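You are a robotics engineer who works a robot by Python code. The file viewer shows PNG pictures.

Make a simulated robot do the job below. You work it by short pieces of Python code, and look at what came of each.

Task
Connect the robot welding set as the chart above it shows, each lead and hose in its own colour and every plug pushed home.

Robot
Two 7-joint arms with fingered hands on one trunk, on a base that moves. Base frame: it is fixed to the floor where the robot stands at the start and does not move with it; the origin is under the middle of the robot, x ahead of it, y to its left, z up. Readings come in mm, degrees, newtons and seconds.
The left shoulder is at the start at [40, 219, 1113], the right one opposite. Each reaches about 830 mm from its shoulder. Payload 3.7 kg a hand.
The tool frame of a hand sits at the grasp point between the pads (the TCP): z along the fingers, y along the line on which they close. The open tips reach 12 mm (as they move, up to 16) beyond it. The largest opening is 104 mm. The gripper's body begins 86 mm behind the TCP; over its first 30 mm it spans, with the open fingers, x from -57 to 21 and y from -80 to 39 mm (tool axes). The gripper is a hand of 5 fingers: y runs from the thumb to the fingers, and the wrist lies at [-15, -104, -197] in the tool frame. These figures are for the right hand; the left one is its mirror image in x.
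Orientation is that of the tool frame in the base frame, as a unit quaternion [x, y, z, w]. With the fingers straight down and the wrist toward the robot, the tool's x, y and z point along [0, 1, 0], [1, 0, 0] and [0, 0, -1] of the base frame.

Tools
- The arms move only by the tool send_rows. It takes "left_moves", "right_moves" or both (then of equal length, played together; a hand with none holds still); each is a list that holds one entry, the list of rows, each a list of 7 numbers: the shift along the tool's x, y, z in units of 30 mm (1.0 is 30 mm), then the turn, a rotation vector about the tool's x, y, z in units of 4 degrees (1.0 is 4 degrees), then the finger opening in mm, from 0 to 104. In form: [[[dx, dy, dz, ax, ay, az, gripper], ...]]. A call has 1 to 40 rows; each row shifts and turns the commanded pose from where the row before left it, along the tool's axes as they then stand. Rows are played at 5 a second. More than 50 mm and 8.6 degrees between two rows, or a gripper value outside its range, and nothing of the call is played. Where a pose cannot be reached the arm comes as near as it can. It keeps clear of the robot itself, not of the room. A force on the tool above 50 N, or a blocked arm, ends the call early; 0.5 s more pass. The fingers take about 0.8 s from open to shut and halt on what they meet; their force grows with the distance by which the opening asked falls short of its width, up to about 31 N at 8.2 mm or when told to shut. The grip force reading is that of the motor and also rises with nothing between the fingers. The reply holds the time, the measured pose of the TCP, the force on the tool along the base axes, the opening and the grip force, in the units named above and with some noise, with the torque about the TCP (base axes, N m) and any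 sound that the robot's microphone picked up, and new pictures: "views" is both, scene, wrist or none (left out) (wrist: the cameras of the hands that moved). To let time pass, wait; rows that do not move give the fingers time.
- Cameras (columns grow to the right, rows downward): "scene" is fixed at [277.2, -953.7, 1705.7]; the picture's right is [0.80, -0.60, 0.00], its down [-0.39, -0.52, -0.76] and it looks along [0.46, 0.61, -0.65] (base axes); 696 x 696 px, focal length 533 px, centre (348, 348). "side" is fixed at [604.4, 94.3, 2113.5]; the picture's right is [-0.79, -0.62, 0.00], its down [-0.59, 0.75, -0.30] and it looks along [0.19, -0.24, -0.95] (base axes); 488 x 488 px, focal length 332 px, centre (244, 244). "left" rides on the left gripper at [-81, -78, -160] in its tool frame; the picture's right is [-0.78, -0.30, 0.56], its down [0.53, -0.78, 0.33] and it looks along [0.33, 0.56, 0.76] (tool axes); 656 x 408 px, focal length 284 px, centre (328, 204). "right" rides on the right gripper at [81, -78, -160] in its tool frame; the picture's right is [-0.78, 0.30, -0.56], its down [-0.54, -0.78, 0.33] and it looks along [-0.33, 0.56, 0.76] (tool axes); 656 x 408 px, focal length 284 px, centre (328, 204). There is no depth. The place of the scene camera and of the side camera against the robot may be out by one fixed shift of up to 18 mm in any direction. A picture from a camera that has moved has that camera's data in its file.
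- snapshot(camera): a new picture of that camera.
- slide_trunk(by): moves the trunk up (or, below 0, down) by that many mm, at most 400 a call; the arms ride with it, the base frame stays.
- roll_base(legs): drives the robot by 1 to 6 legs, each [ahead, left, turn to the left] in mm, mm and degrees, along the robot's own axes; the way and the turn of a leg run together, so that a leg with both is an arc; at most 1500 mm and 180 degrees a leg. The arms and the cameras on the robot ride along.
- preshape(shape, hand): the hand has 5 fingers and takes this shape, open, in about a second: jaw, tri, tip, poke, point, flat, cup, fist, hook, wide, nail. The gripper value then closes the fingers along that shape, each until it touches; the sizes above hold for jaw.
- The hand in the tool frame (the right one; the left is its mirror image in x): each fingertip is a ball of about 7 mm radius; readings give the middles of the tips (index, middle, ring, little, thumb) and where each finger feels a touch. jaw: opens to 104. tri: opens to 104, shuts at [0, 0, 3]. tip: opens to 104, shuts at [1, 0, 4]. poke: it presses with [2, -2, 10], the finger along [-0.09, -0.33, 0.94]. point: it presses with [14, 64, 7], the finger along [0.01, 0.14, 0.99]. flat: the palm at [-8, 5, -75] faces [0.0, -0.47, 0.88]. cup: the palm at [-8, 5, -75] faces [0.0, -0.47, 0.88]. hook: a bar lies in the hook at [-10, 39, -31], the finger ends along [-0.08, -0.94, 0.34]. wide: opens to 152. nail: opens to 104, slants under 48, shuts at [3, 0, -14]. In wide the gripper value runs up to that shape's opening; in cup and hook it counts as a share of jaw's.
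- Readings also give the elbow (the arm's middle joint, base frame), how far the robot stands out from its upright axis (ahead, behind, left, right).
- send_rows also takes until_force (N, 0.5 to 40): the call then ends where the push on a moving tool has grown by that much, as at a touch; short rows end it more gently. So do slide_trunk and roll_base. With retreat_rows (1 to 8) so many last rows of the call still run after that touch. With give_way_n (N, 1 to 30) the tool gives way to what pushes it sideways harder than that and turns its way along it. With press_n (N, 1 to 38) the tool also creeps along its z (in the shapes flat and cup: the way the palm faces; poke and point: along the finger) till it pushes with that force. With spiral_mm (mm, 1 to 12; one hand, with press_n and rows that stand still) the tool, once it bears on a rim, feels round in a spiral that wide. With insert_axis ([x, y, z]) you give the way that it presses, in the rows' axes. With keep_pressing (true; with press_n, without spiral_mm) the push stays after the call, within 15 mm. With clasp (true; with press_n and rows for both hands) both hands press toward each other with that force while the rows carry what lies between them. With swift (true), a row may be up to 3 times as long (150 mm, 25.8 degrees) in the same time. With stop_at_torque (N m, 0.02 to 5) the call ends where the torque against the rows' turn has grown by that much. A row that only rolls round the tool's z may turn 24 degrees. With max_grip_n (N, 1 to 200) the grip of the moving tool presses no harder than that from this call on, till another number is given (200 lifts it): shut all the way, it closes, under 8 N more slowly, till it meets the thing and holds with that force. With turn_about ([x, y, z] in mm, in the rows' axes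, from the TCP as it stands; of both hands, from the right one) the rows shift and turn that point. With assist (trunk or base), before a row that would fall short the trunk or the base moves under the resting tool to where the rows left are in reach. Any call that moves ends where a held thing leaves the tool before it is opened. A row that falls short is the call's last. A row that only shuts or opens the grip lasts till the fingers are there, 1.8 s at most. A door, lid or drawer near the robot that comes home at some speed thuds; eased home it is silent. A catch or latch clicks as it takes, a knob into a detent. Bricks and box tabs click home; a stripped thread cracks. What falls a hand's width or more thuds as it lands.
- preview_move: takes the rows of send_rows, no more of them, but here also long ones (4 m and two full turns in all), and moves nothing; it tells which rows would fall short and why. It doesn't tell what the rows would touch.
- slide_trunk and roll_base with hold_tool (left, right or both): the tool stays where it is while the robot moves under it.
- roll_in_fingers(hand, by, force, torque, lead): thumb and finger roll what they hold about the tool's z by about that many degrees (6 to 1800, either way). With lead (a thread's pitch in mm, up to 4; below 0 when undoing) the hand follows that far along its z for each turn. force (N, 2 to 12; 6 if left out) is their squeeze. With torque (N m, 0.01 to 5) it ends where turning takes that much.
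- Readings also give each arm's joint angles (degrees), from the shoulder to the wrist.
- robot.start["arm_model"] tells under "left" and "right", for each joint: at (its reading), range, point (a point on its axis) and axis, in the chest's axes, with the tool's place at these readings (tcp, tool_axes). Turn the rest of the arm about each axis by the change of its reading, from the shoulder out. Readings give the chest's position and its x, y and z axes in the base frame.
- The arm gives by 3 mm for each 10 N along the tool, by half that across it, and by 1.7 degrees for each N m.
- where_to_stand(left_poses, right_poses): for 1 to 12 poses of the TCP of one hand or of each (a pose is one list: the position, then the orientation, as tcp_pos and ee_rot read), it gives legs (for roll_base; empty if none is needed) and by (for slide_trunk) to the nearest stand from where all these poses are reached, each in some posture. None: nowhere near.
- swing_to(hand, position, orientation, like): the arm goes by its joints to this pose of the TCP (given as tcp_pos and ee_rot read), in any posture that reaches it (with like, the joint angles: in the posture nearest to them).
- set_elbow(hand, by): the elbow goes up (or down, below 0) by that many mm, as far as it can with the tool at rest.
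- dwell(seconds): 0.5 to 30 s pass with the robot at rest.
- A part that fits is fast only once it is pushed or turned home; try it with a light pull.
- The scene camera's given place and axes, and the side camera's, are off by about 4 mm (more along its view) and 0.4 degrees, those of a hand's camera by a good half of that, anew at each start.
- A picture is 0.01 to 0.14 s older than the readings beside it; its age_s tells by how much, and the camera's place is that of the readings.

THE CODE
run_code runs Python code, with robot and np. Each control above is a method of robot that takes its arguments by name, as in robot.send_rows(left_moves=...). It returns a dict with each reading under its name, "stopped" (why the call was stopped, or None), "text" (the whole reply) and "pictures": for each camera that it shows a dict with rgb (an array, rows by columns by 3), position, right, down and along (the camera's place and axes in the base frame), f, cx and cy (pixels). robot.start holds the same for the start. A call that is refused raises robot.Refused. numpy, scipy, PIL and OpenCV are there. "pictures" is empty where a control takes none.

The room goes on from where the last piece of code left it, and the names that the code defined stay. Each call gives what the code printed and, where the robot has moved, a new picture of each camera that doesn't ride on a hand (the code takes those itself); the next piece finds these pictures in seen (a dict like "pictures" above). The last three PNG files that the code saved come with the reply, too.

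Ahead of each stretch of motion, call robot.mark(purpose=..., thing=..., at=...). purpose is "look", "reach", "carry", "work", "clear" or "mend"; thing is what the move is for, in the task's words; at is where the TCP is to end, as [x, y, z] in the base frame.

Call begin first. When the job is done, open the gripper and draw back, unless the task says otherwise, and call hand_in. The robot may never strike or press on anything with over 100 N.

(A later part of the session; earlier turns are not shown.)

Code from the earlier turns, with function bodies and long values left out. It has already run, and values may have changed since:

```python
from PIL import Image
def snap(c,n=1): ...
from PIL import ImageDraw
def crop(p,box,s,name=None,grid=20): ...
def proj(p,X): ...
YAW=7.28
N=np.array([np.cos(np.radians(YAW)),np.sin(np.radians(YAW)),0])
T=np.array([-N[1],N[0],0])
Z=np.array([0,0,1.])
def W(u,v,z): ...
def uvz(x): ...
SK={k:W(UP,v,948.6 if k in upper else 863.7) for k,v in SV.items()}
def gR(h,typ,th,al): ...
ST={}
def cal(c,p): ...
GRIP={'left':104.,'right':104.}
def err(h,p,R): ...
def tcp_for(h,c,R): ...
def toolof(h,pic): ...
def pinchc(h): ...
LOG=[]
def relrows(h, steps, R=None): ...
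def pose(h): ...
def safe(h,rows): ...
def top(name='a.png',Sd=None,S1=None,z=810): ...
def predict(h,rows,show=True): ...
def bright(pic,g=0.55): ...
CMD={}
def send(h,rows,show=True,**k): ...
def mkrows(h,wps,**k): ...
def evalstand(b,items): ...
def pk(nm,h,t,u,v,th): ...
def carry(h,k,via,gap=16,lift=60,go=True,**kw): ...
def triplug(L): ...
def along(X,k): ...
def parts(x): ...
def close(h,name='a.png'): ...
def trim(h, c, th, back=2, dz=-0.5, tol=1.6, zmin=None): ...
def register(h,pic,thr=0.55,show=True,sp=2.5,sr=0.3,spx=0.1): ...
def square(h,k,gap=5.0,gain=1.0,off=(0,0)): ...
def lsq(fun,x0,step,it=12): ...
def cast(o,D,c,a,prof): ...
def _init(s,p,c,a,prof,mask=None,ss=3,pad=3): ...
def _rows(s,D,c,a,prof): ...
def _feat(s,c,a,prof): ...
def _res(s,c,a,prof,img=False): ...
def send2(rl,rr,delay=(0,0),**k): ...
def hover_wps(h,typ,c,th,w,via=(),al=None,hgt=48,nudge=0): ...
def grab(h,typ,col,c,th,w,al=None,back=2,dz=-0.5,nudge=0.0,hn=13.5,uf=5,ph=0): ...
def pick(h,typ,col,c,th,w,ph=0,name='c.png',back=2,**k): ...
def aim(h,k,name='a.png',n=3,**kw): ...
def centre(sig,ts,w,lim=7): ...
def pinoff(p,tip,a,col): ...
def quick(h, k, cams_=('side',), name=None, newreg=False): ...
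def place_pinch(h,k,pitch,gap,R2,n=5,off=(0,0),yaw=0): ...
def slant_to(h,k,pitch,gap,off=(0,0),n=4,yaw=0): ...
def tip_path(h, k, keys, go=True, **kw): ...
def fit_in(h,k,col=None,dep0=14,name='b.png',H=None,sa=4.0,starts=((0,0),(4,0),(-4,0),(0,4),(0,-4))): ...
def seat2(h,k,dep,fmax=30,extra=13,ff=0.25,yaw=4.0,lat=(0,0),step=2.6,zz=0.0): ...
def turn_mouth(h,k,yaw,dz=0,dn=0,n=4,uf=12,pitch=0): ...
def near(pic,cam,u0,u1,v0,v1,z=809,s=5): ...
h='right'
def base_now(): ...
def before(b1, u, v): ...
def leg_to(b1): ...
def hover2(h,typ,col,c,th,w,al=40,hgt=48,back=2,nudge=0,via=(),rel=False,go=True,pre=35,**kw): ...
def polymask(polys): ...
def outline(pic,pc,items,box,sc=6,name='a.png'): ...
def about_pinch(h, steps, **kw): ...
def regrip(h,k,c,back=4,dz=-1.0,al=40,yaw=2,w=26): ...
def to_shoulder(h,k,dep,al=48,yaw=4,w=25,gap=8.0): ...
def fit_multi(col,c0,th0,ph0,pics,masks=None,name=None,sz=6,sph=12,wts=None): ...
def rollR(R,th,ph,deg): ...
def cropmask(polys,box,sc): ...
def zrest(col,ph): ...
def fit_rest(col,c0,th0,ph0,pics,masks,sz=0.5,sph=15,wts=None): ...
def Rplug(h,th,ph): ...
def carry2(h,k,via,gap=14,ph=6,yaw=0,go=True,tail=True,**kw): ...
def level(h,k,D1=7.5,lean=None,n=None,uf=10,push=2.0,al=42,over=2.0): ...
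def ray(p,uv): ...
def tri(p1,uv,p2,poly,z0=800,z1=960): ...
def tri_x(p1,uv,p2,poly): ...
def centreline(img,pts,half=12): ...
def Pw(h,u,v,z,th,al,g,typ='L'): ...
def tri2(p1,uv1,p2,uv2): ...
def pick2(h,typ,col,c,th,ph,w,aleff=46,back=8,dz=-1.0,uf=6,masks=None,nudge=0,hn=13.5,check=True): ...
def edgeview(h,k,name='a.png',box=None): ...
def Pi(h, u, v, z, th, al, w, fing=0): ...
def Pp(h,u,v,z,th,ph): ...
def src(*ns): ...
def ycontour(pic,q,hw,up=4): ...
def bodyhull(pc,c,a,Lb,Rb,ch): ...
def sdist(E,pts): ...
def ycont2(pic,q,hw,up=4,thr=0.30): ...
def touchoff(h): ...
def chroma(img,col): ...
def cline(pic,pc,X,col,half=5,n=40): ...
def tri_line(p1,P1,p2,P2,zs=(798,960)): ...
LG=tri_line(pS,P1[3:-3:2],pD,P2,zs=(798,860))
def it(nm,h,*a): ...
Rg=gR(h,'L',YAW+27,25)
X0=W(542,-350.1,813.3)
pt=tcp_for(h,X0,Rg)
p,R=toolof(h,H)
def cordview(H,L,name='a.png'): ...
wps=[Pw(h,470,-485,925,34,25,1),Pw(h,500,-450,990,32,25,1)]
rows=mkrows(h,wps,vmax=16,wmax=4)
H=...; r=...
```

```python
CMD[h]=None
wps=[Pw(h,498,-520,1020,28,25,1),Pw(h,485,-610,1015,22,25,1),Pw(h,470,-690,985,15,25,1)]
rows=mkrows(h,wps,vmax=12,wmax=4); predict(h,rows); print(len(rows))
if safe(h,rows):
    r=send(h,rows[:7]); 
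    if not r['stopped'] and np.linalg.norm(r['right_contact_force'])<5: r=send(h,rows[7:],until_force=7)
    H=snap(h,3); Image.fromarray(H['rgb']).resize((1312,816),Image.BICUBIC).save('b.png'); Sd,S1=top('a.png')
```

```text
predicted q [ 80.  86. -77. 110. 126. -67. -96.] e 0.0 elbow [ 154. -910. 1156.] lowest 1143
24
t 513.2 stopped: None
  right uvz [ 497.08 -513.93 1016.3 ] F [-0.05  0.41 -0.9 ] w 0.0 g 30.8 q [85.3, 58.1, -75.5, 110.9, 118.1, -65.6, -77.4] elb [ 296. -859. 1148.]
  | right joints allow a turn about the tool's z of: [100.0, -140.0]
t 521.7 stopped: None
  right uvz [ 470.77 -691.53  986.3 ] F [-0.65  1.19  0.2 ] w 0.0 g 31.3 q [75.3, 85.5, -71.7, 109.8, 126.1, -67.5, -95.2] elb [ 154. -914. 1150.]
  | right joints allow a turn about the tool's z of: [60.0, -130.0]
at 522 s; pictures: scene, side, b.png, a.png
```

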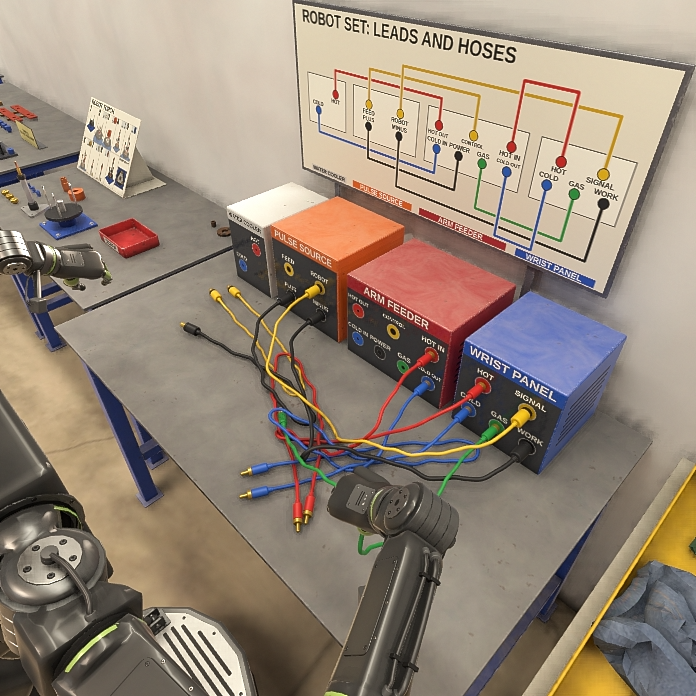

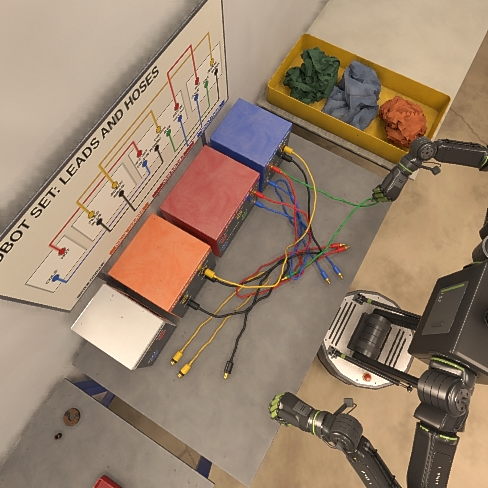

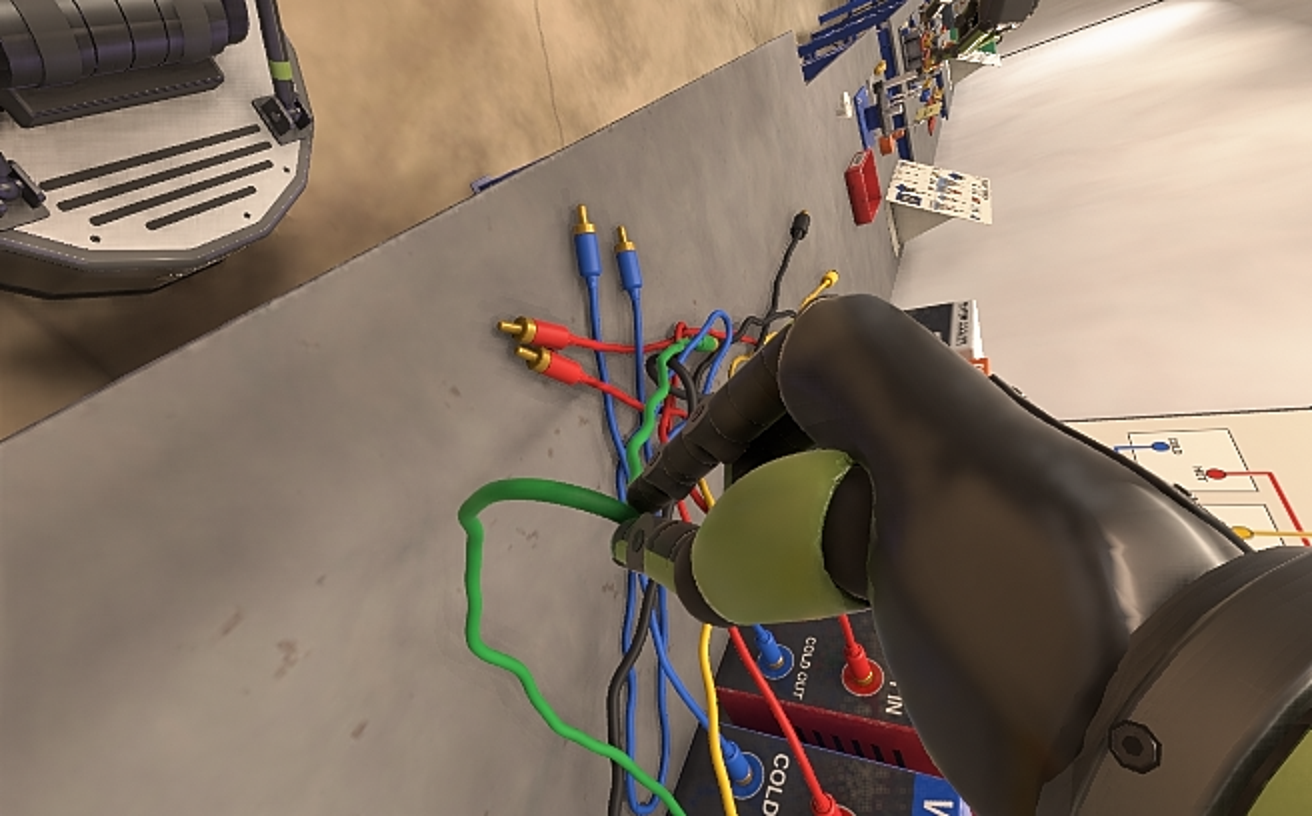

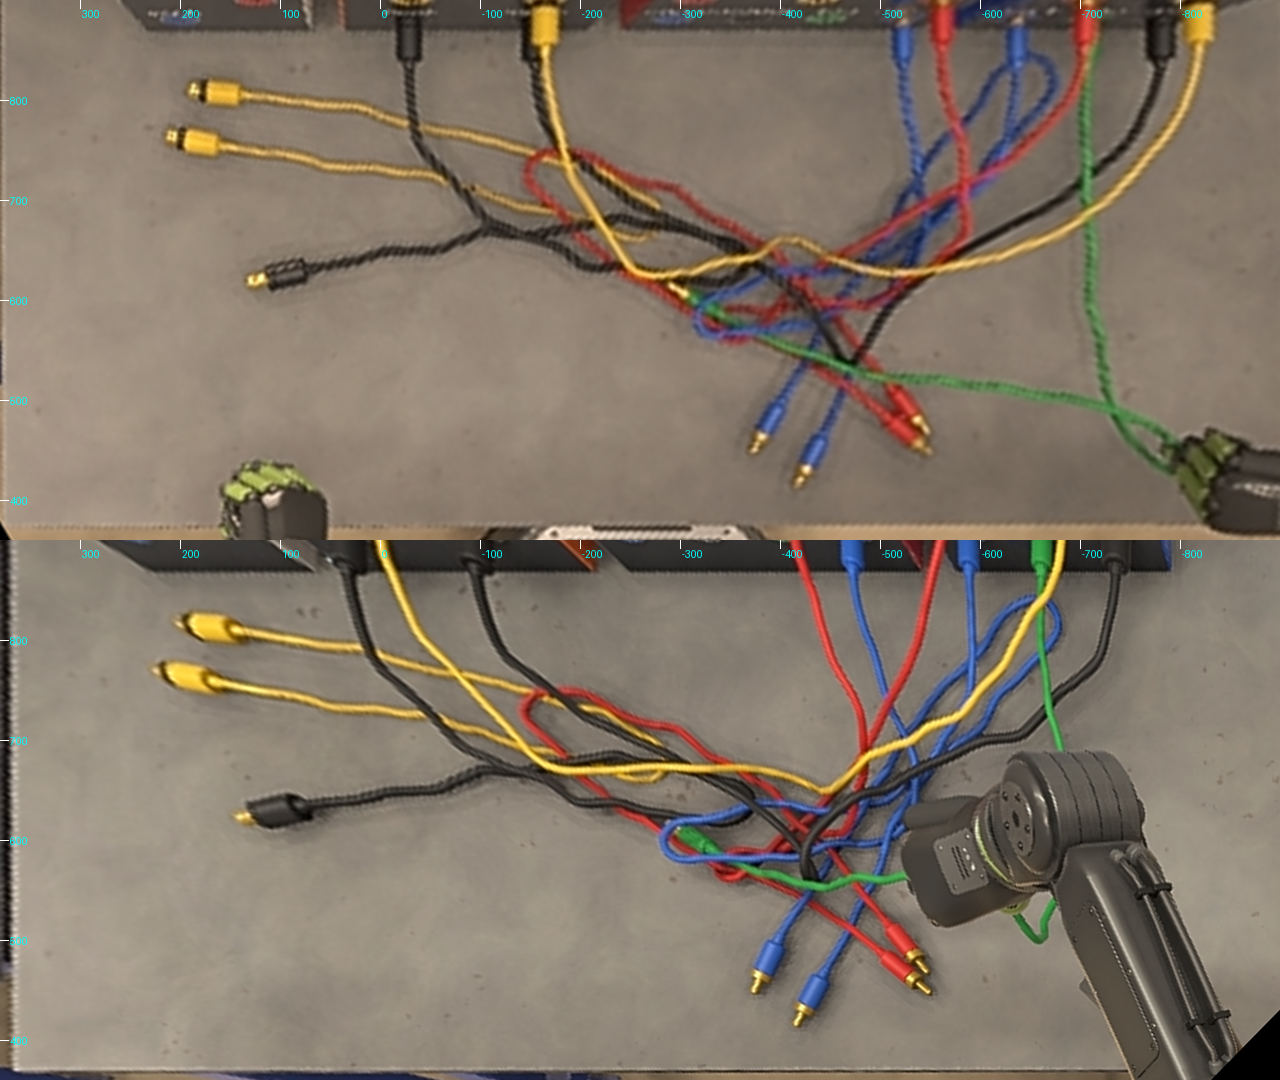

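```python
CMD[h]=None
wps=[Pw(h,425,-700,1020,10,25,1),Pw(h,395,-715,1050,5,25,1)]
rows=mkrows(h,wps,vmax=12,wmax=4); predict(h,rows); print(len(rows))
if safe(h,rows):
    r=send(h,rows)
    H=snap(h,3); Image.fromarray(H['rgb']).resize((1312,816),Image.BICUBIC).save('b.png'); Sd=snap('side',8); S1=snap('scene',8)
    Image.fromarray(np.hstack([near(Sd,'side',440,660,-520,-260,z=812,s=2.7),near(S1,'scene',440,660,-520,-260,z=812,s=2.7)])).save('a.png')
```

```text
predicted q [ 81. 103. -66. 122. 131. -71. -85.] e 0.0 elbow [  59. -908. 1175.] lowest 1154
11
t 524.3 stopped: None
  right uvz [ 393.92 -713.06 1051.6 ] F [ 3.85  0.92 -1.5 ] w 0.0 g 31.2 q [84.9, 102.1, -68.0, 122.7, 130.2, -71.6, -82.8] elb [  65. -913. 1162.]
  | right joints allow a turn about the tool's z of: [60.0, -140.0]
at 524 s; pictures: scene, side, b.png, a.png
```

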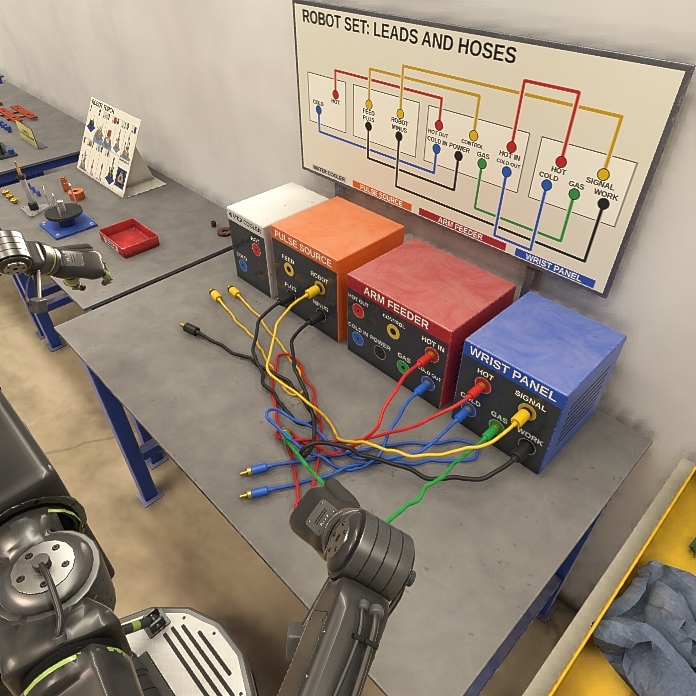

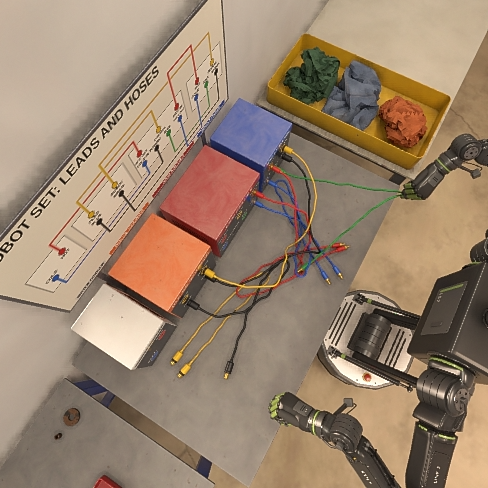

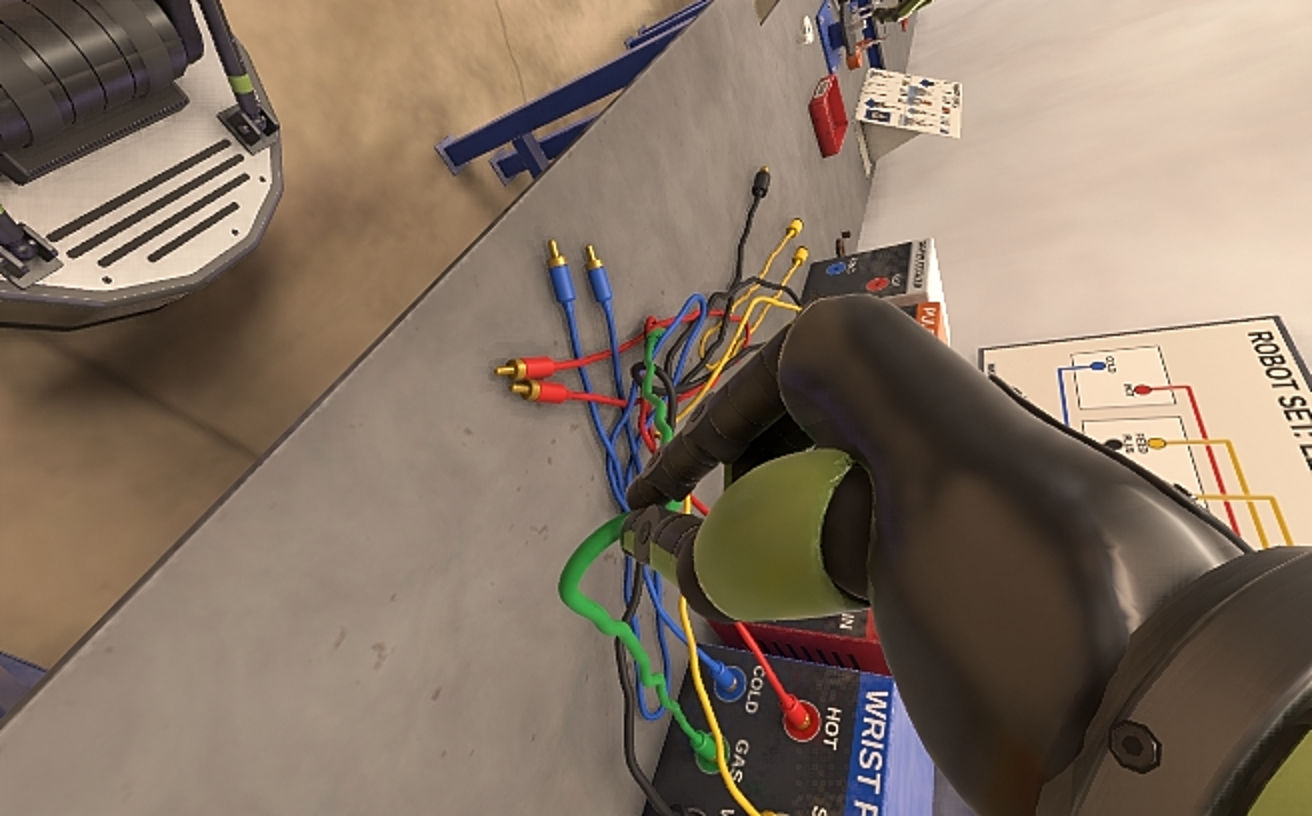

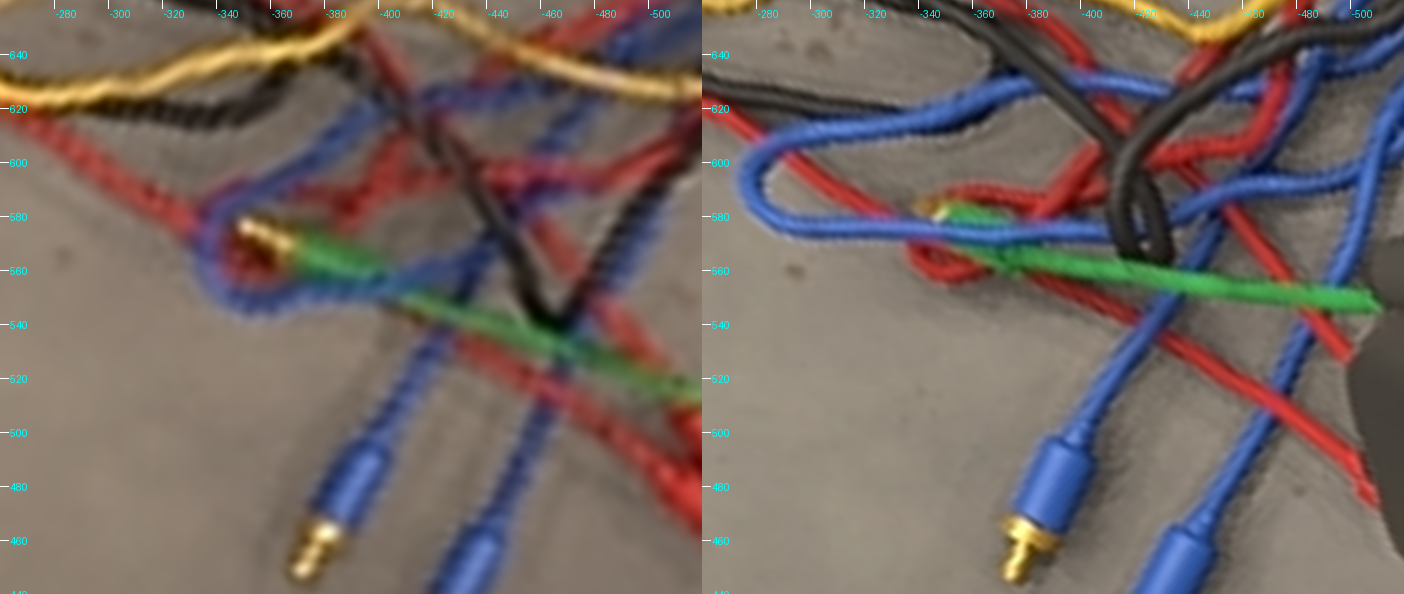

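```python
pD=cal('side',Sd)
def onz(pc,uv,z):
    o,d_=ray(pc,np.array(uv,float)); return uvz(o+(z-o[2])/d_[2]*d_)
for uv in [(319,350),(325,325),(335,303),(352,292),(380,296),(330,372),(350,386),(375,388),(400,380)]: print(uv,(onz(pD,uv,250)-np.array([69,-377,0])).round())
def itS(k,hh,al=47,gap=12): return (k,hh,SK[k]-gap*N-25*N,gR(hh,'L',YAW,al))
items=[it('g','left',525,-590,812,88,45),it('gh','left',525,-590,900,88,45),it('mid','left',650,-480,930,45,45),itS('fGAS','left'),itS('POWER','left')]
for b in [(199,-627,0,1150),(185,-600,0,1150),(150,-620,0,1150),(150,-560,0,1150),(190,-470,0,1150)]: evalstand(b,items)
```

```text
(319, 350) [199. 187. 250.]
(325, 325) [230.  55. 250.]
(335, 303) [236. -79. 250.]
(352, 292) [ 181. -183.  250.]
(380, 296) [  38. -242.  250.]
(330, 372) [101. 255. 250.]
(350, 386) [-17. 263. 250.]
(375, 388) [-131.  206.  250.]
(400, 380) [-226.  104.  250.]
(199, -627, 0, 1150) g:ok L404 m2=4 el855 | gh:ok L372 m2=7 el1227 | mid:ok L271 m4=9 el1051 | fGAS:ok L491 m4=63 el1013 | POWER:ok L508 m4=69 el1039
(185, -600, 0, 1150) g:ok L431 m2=2 el860 | gh:ok L401 m2=5 el1215 | mid:ok L294 m4=14 el1056 | fGAS:ok L500 m2=65 el1033 | POWER:ok L514 m2=70 el1038
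(150, -620, 0, 1150) g:ok L433 m2=4 el858 | gh:ok L403 m6=6 el1208 | mid:ok L319 m4=19 el1053 | fGAS:ok L536 m2=60 el1038 | POWER:ok L551 m4=57 el1066
(150, -560, 0, 1150) g:ok L479 m2=2 el877 | gh:ok L452 m2=3 el1187 | mid:ok L342 m6=24 el1061 | fGAS:ok L531 m2=55 el1038 | POWER:ok L538 m2=61 el1038
(190, -470, 0, 1150) g:NO L481 m2=2 el879 | gh:NO L432 m2=2 el876 | mid:ok L364 m6=16 el1099 | fGAS:ok L498 m2=49 el1006 | POWER:ok L493 m2=58 el1011
at 524 s; pictures: none, as the robot has not moved
```

```python
pS=cal('scene',S1); p,R=pose(h); Pp_=p+R@pinchc(h)
A=W(556,-388,836); G=[A+(Pp_-A)*t-Z*25*np.sin(np.pi*t)*0.6 for t in (0.02,0.1,0.2,0.3,0.38)]
P1=cline(S1,pS,G,'g',half=7,n=30); P2=cline(Sd,pD,G+[A+(Pp_-A)*0.5-15*Z],'g',half=5,n=36)
LG=tri_line(pS,P1[2:-1:2],pD,P2,zs=(810,960)); print(LG.round(1))
ims=[]
for pic,pc,P,hw in ((S1,pS,P1,50),(Sd,pD,P2,45)):
    q=P.mean(0).astype(int); b=np.array((q[0]-hw,q[1]-hw,q[0]+hw,q[1]+hw)); sc=700/(2*hw)
    im=Image.fromarray(pic['rgb']).crop(tuple(b)).resize((700,700),Image.BICUBIC); d_=ImageDraw.Draw(im)
    for p_ in (P-b[:2])*sc: d_.ellipse([p_[0]-1,p_[1]-1,p_[0]+1,p_[1]+1],fill=(255,0,255))
    ims.append(np.array(im))
Image.fromarray(np.hstack(ims)).save('a.png')
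items=[it('c','left',520,-475,880,64,10),it('c2','left',520,-475,880,50,15),it('hang','left',490,-400,1020,50,10),it('lay','left',440,-340,850,40,10),it('pick','left',520,-270,810,40,46)]
for b in [(69,-377,0,1150)]: evalstand(b,items)
evalstand((80,-720,0,1150),[it('g','left',525,-590,812,88,45)])
```

```text
[[ 551.3 -401.1  840.8    0. ]
 [ 549.  -409.   844.1    0. ]
 [ 546.9 -415.7  845.8    0. ]
 [ 544.7 -423.   848.3    0. ]
 [ 541.7 -431.6  852.8    0. ]
 [ 538.4 -441.1  858.6    0. ]
 [ 532.8 -453.9  869.6    0. ]
 [ 522.7 -472.3  889.6    0. ]
 [ 522.2 -476.8  888.4    0. ]
 [ 521.9 -481.   886.6    0. ]
 [ 521.5 -485.4  885.1    0. ]
 [ 521.3 -490.3  884.4    0. ]
 [ 520.6 -495.6  884.4    0. ]
 [ 511.3 -512.2  903.2    0. ]]
(69, -377, 0, 1150) c:ok L431 m2=27 el1073 | c2:ok L423 m2=29 el1065 | hang:ok L355 m4=27 el1198 | lay:ok L294 m4=14 el1015 | pick:ok L331 m4=22 el927
(80, -720, 0, 1150) g:ok L413 m2=17 el849
at 524 s; pictures: a.png
```

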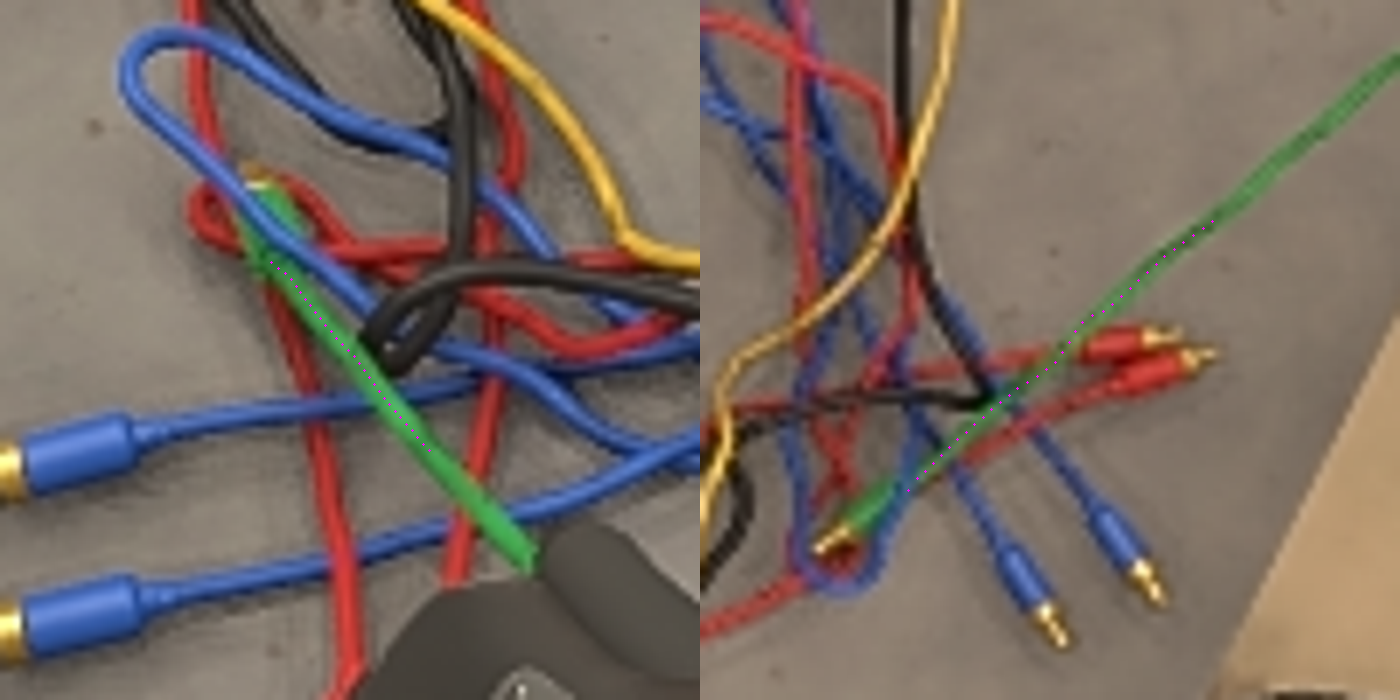

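```python
h='left'; CMD[h]=None
X0=W(520,-480,887); Rg=gR(h,'L',YAW+62,12); pt=tcp_for(h,X0,Rg)
wps=[Pw(h,480,-150,1040,66,25,28),Pw(h,510,-420,1000,62,14,26),(pt+48*Z,Rg,26)]
rows=mkrows(h,wps,vmax=36,wmax=7); predict(h,rows); print(len(rows))
if safe(h,rows):
    robot.mark(purpose="reach",thing="green hose near its plug",at=list(pt))
    r=send(h,rows); H=snap(h,5); LOG.append(('above gcord2',H,dict(ST))); pH=cal(h,H)
    im=Image.fromarray(H['rgb']).resize((1312,816)); d_=ImageDraw.Draw(im)
    for x_ in LG: q=proj(pH,W(*x_[:3]))*2; d_.ellipse([q[0]-2,q[1]-2,q[0]+2,q[1]+2],fill=(255,0,255))
    im.save('a.png')
```

```text
predicted q [  99.    1. -102.   99.   57.  -76.   74.] e 0.0 elbow [ 424. -168. 1198.] lowest 1110
20
t 529.4 stopped: None
  left uvz [ 522.28 -482.37  938.8 ] F [0.31 0.06 0.2 ] w 27.0 g 0.1 q [98.7, 2.2, -101.6, 99.9, 56.8, -76.0, 73.2] elb [ 423. -168. 1197.]
  | left joints allow a turn about the tool's z of: [130.0, -80.0]
at 529 s; pictures: scene, side, a.png
```

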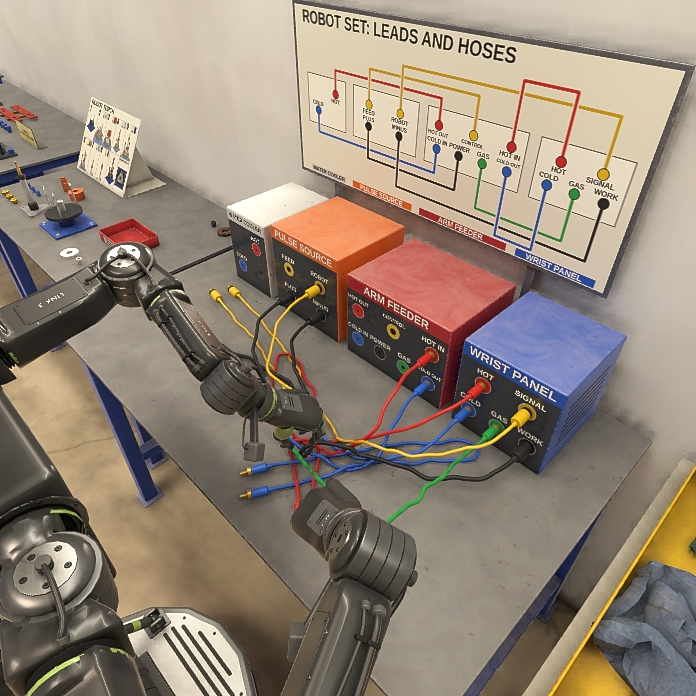

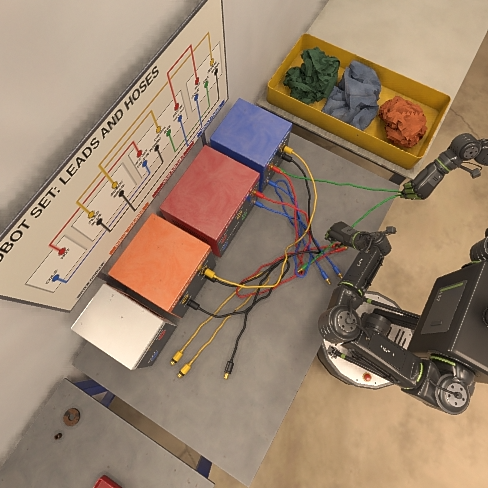

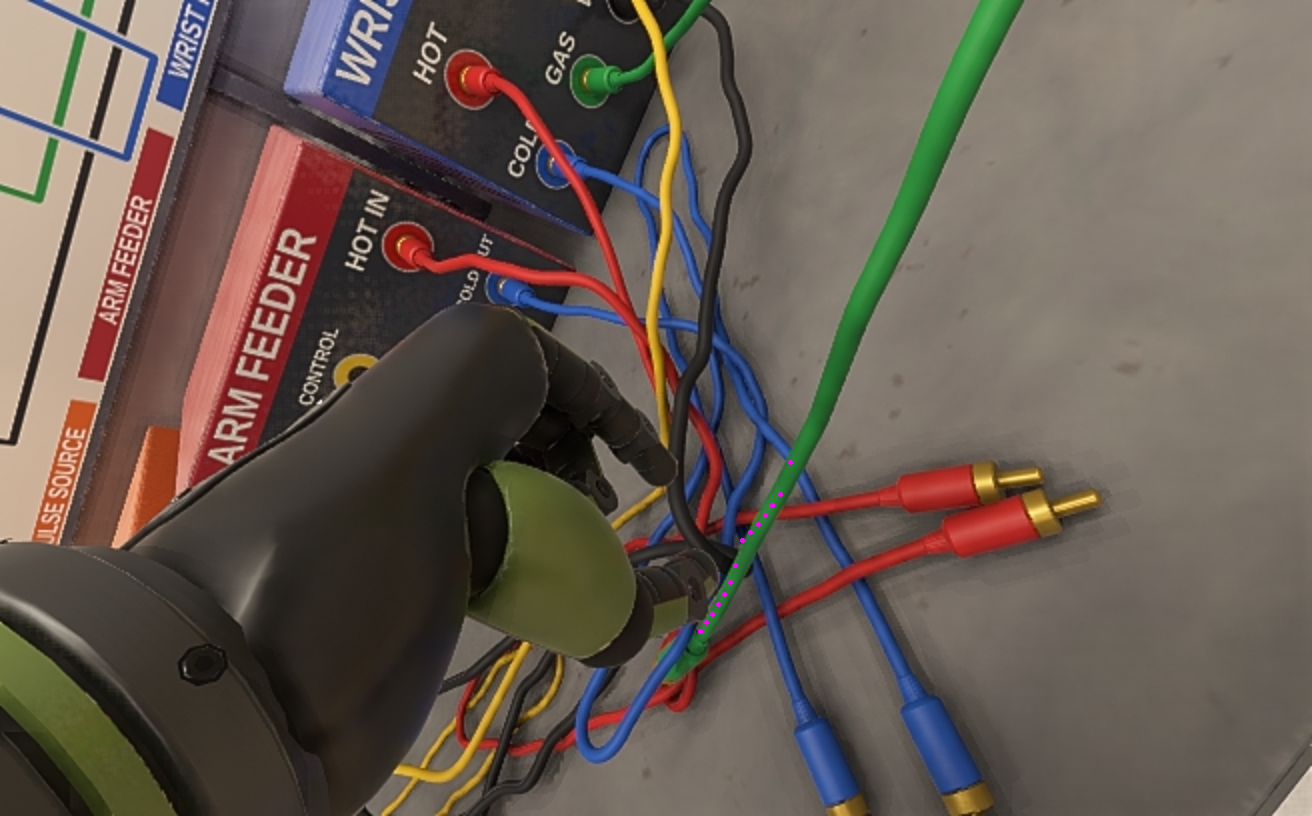

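```python
G=[W(551,-401,841),W(538,-441,860),W(522,-478,884),W(510,-512,901),W(497,-545,922)]
PH=cline(H,pH,G,'g',half=10,n=30)
LG2=tri_line(pD,P2[8:-2:2],pH,PH,zs=(830,950)); print(LG2.round(1))
LG3=tri_line(pS,P1[8::2],pH,PH,zs=(830,950)); print(LG3.round(1))
```

```text
[[ 540.5 -435.   853.8    0.1]
 [ 537.2 -444.3  859.4    0.1]
 [ 533.4 -453.   865.9    0.1]
 [ 529.1 -461.1  872.9    0. ]
 [ 524.2 -468.5  880.7    0. ]
 [ 521.8 -478.9  884.5    0. ]
 [ 521.3 -491.6  884.9    0.1]
 [ 518.2 -501.5  889.5    0.1]
 [ 512.8 -508.2  898.3    0.1]
 [ 509.6 -517.5  903.7    0.1]
 [ 506.3 -526.5  909.5    0.1]
 [ 503.1 -535.4  915.7    0.1]
 [ 499.4 -543.3  923.4    0.1]]
[[ 547.  -419.7  843.4    0.1]
 [ 543.7 -428.9  848.6    0. ]
 [ 540.9 -437.6  853.2    0. ]
 [ 538.1 -446.6  858.2    0. ]
 [ 534.7 -455.8  863.9    0. ]
 [ 529.8 -466.3  871.9    0. ]
 [ 525.6 -475.9  878.5    0.1]
 [ 522.3 -484.3  883.5    0. ]
 [ 520.4 -491.6  886.5    0. ]
 [ 518.3 -498.7  889.5    0. ]
 [ 515.4 -506.8  894.1    0. ]]
at 529 s; pictures: none, as the robot has not moved
```

```python
X0=W(520.8,-490,885.3); Rg=gR(h,'L',YAW+70,14); pt=tcp_for(h,X0,Rg); CMD[h]=None
r=send(h,mkrows(h,[(pt+20*Z,Rg,20),(pt,Rg,18)],vmax=10,ease=1),until_force=4); err(h,pt,Rg)
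H=snap(h,4); p,R=toolof(h,H); e=uvz(X0-(p+R@pinchc(h))); print('to go',e); cordview(H,np.vstack([LG2,LG3]))
if not r['stopped'] and abs(e[2])<2.2:
    r=send(h,[[0,0,0,0,0,0,1.0]]); H=snap(h,3); Image.fromarray(H['rgb']).save('b.png')
```

```text
t 532.0 stopped: None
  left uvz [ 519.98 -489.34  887.8 ] F [ 0.23 -0.53  0.2 ] w 17.8 g 0.0 q [86.8, -2.5, -99.9, 94.1, 46.7, -85.7, 77.4] elb [ 424. -192. 1138.]
  | left joints allow a turn about the tool's z of: [130.0, -60.0]
  err uvz [-0.3   2.8   1.11] rot [ 0.05  0.01 -0.04]
to go [ 0.38 -3.59 -1.34]
t 533.2 stopped: None
  left uvz [ 520.47 -489.5   887.5 ] F [-0.27 -0.57  1.1 ] w 0.2 g 31.5 q [86.8, -2.5, -99.9, 94.0, 46.7, -85.6, 77.4] elb [ 424. -192. 1138.]
  | left_mean force: [-0.34, -0.37, 0.21]
  | right_mean force: [3.16, 1.46, -2.02]
  | left joints allow a turn about the tool's z of: [130.0, -60.0]
at 533 s; pictures: scene, side, a.png, b.png
```

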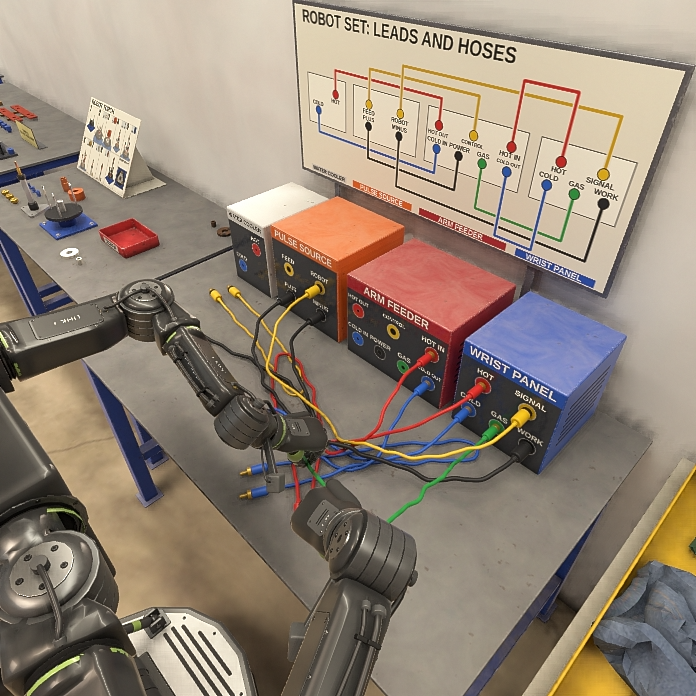

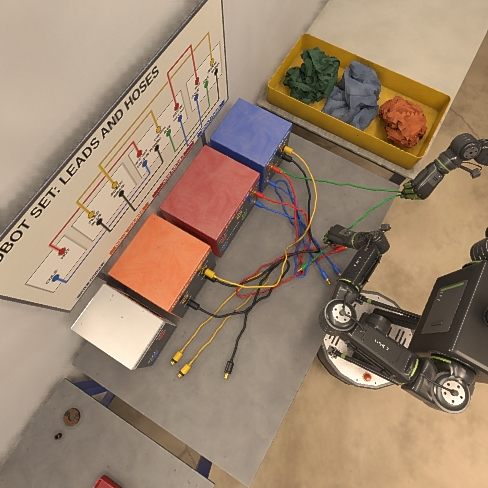

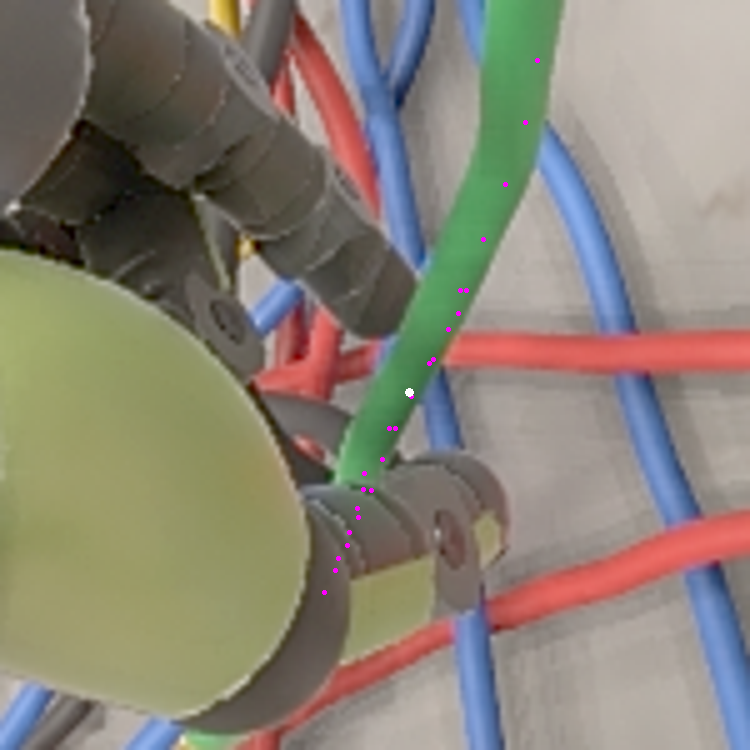

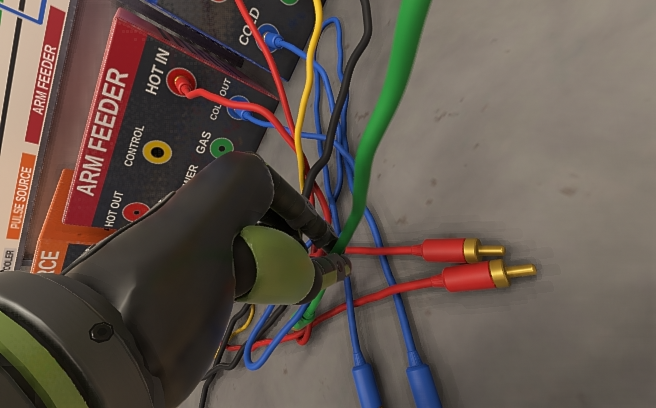

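```python
h='right'; CMD[h]=None
wps=[Pw(h,445,-735,960,0,25,1),Pw(h,470,-745,850,-8,25,1)]
rows=mkrows(h,wps,vmax=26,wmax=5); predict(h,rows)
if safe(h,rows):
    robot.mark(purpose="carry",thing="slack of the green hose",at=list(wps[-1][0]))
    r=send(h,rows)
    p0,R0=pose(h); GRIP[h]=30; CMD[h]=None
    wps=[(p0+45*Z,R0,32),Pw(h,480,-800,980,-20,30,30),Pw(h,490,-880,1040,-40,35,30)]
    rows=[[0,0,0,0,0,0,30.]]+mkrows(h,wps,vmax=30,wmax=6); predict(h,rows)
    if safe(h,rows):
        robot.mark(purpose="clear",thing="green hose",at=list(wps[-1][0])); r=send(h,rows)
Sd,S1=top('a.png')
```

```text
predicted q [ 71.  91. -95. 111. 120. -35. -95.] e 0.0 elbow [ 126. -917. 1149.] lowest 1149
t 536.1 stopped: None
  right uvz [ 466.16 -743.36  853.3 ] F [-0.34 -0.26  0.8 ] w 0.0 g 30.8 q [68.5, 91.7, -91.5, 111.7, 118.6, -35.3, -92.7] elb [ 120. -917. 1149.]
  | right joints allow a turn about the tool's z of: [30.0, -180.0]
  predicted q [ 79. 104. -70. 111. 101. -48. -56.] e 0.0 elbow [  55. -911. 1174.] lowest 1151
t 539.1 stopped: stopped in row 10 (right hand): the held thing left the tool; the commanded pose is now the measured one
  right uvz [ 482.5 -813.5  992.4] F [-0.45 -0.35 -0.4 ] w 32.4 g 0.0 q [76.7, 101.6, -75.1, 113.3, 112.9, -47.6, -72.3] elb [  67. -913. 1169.]
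  | right joints allow a turn about the tool's z of: [30.0, -160.0]
  | stopped in row 10 (right hand): the held thing left the tool; the commanded pose is now the measured one
at 539 s; pictures: scene, side, a.png
```

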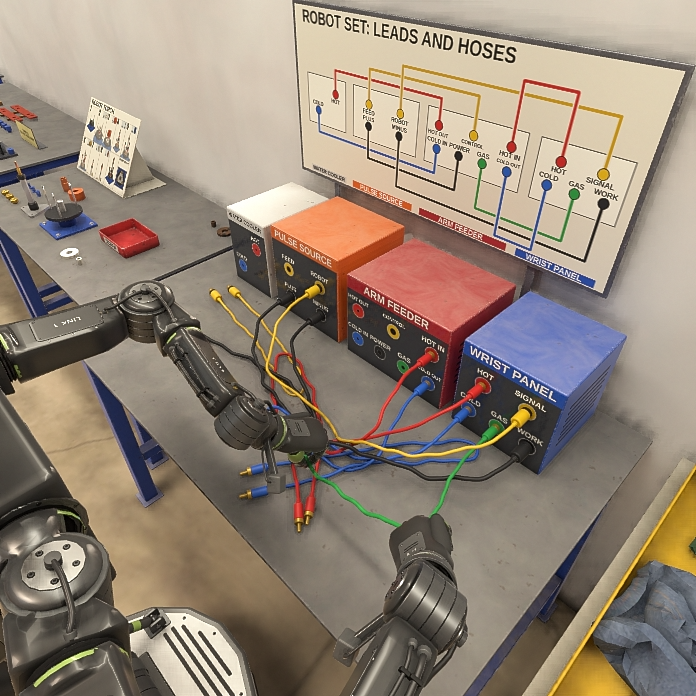

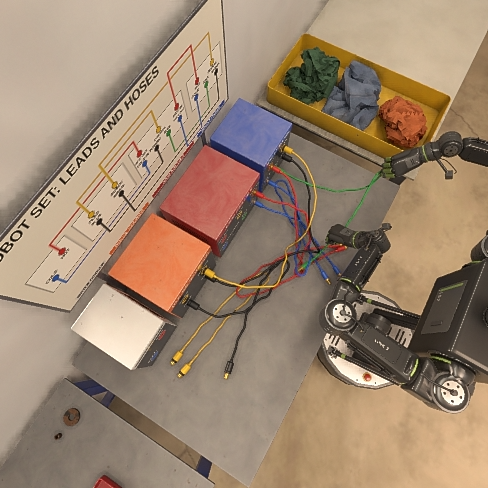

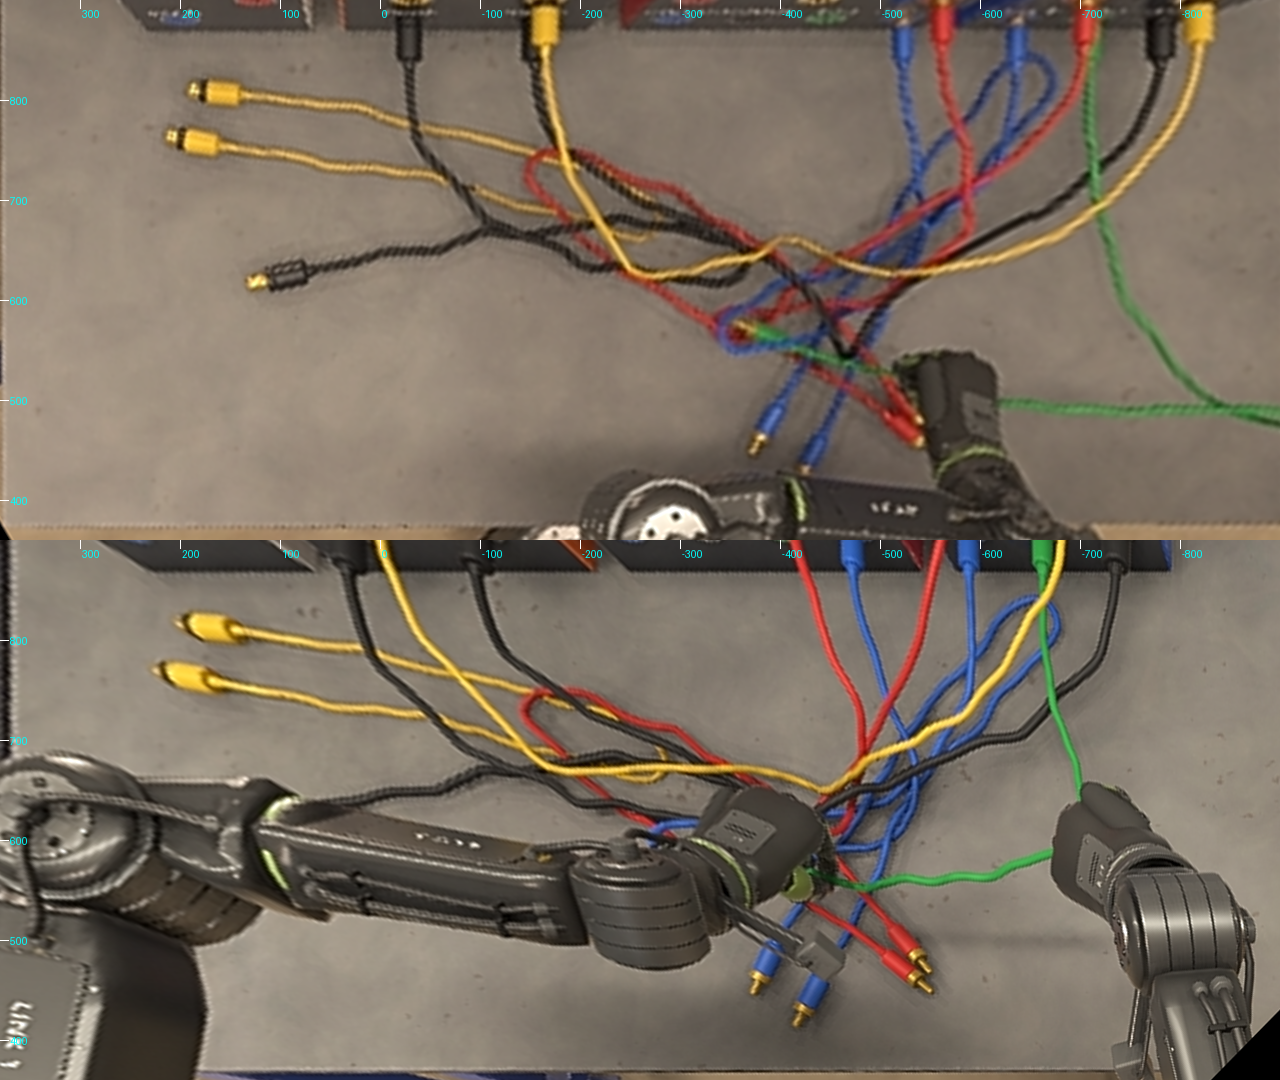

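```python
H=snap('right',4); Image.fromarray(H['rgb']).resize((1312,816),Image.BICUBIC).save('a.png')
Image.fromarray(Sd['rgb']).crop((330,130,440,240)).resize((880,880),Image.BICUBIC).save('b.png')
print(ST['left_contact_force'],ST['left_gripper_width'],ST['left_grasp_force'])
```

```text
[0.2, 0.2, 0.3] 0.2 31.3
at 540 s; pictures: a.png, b.png
```

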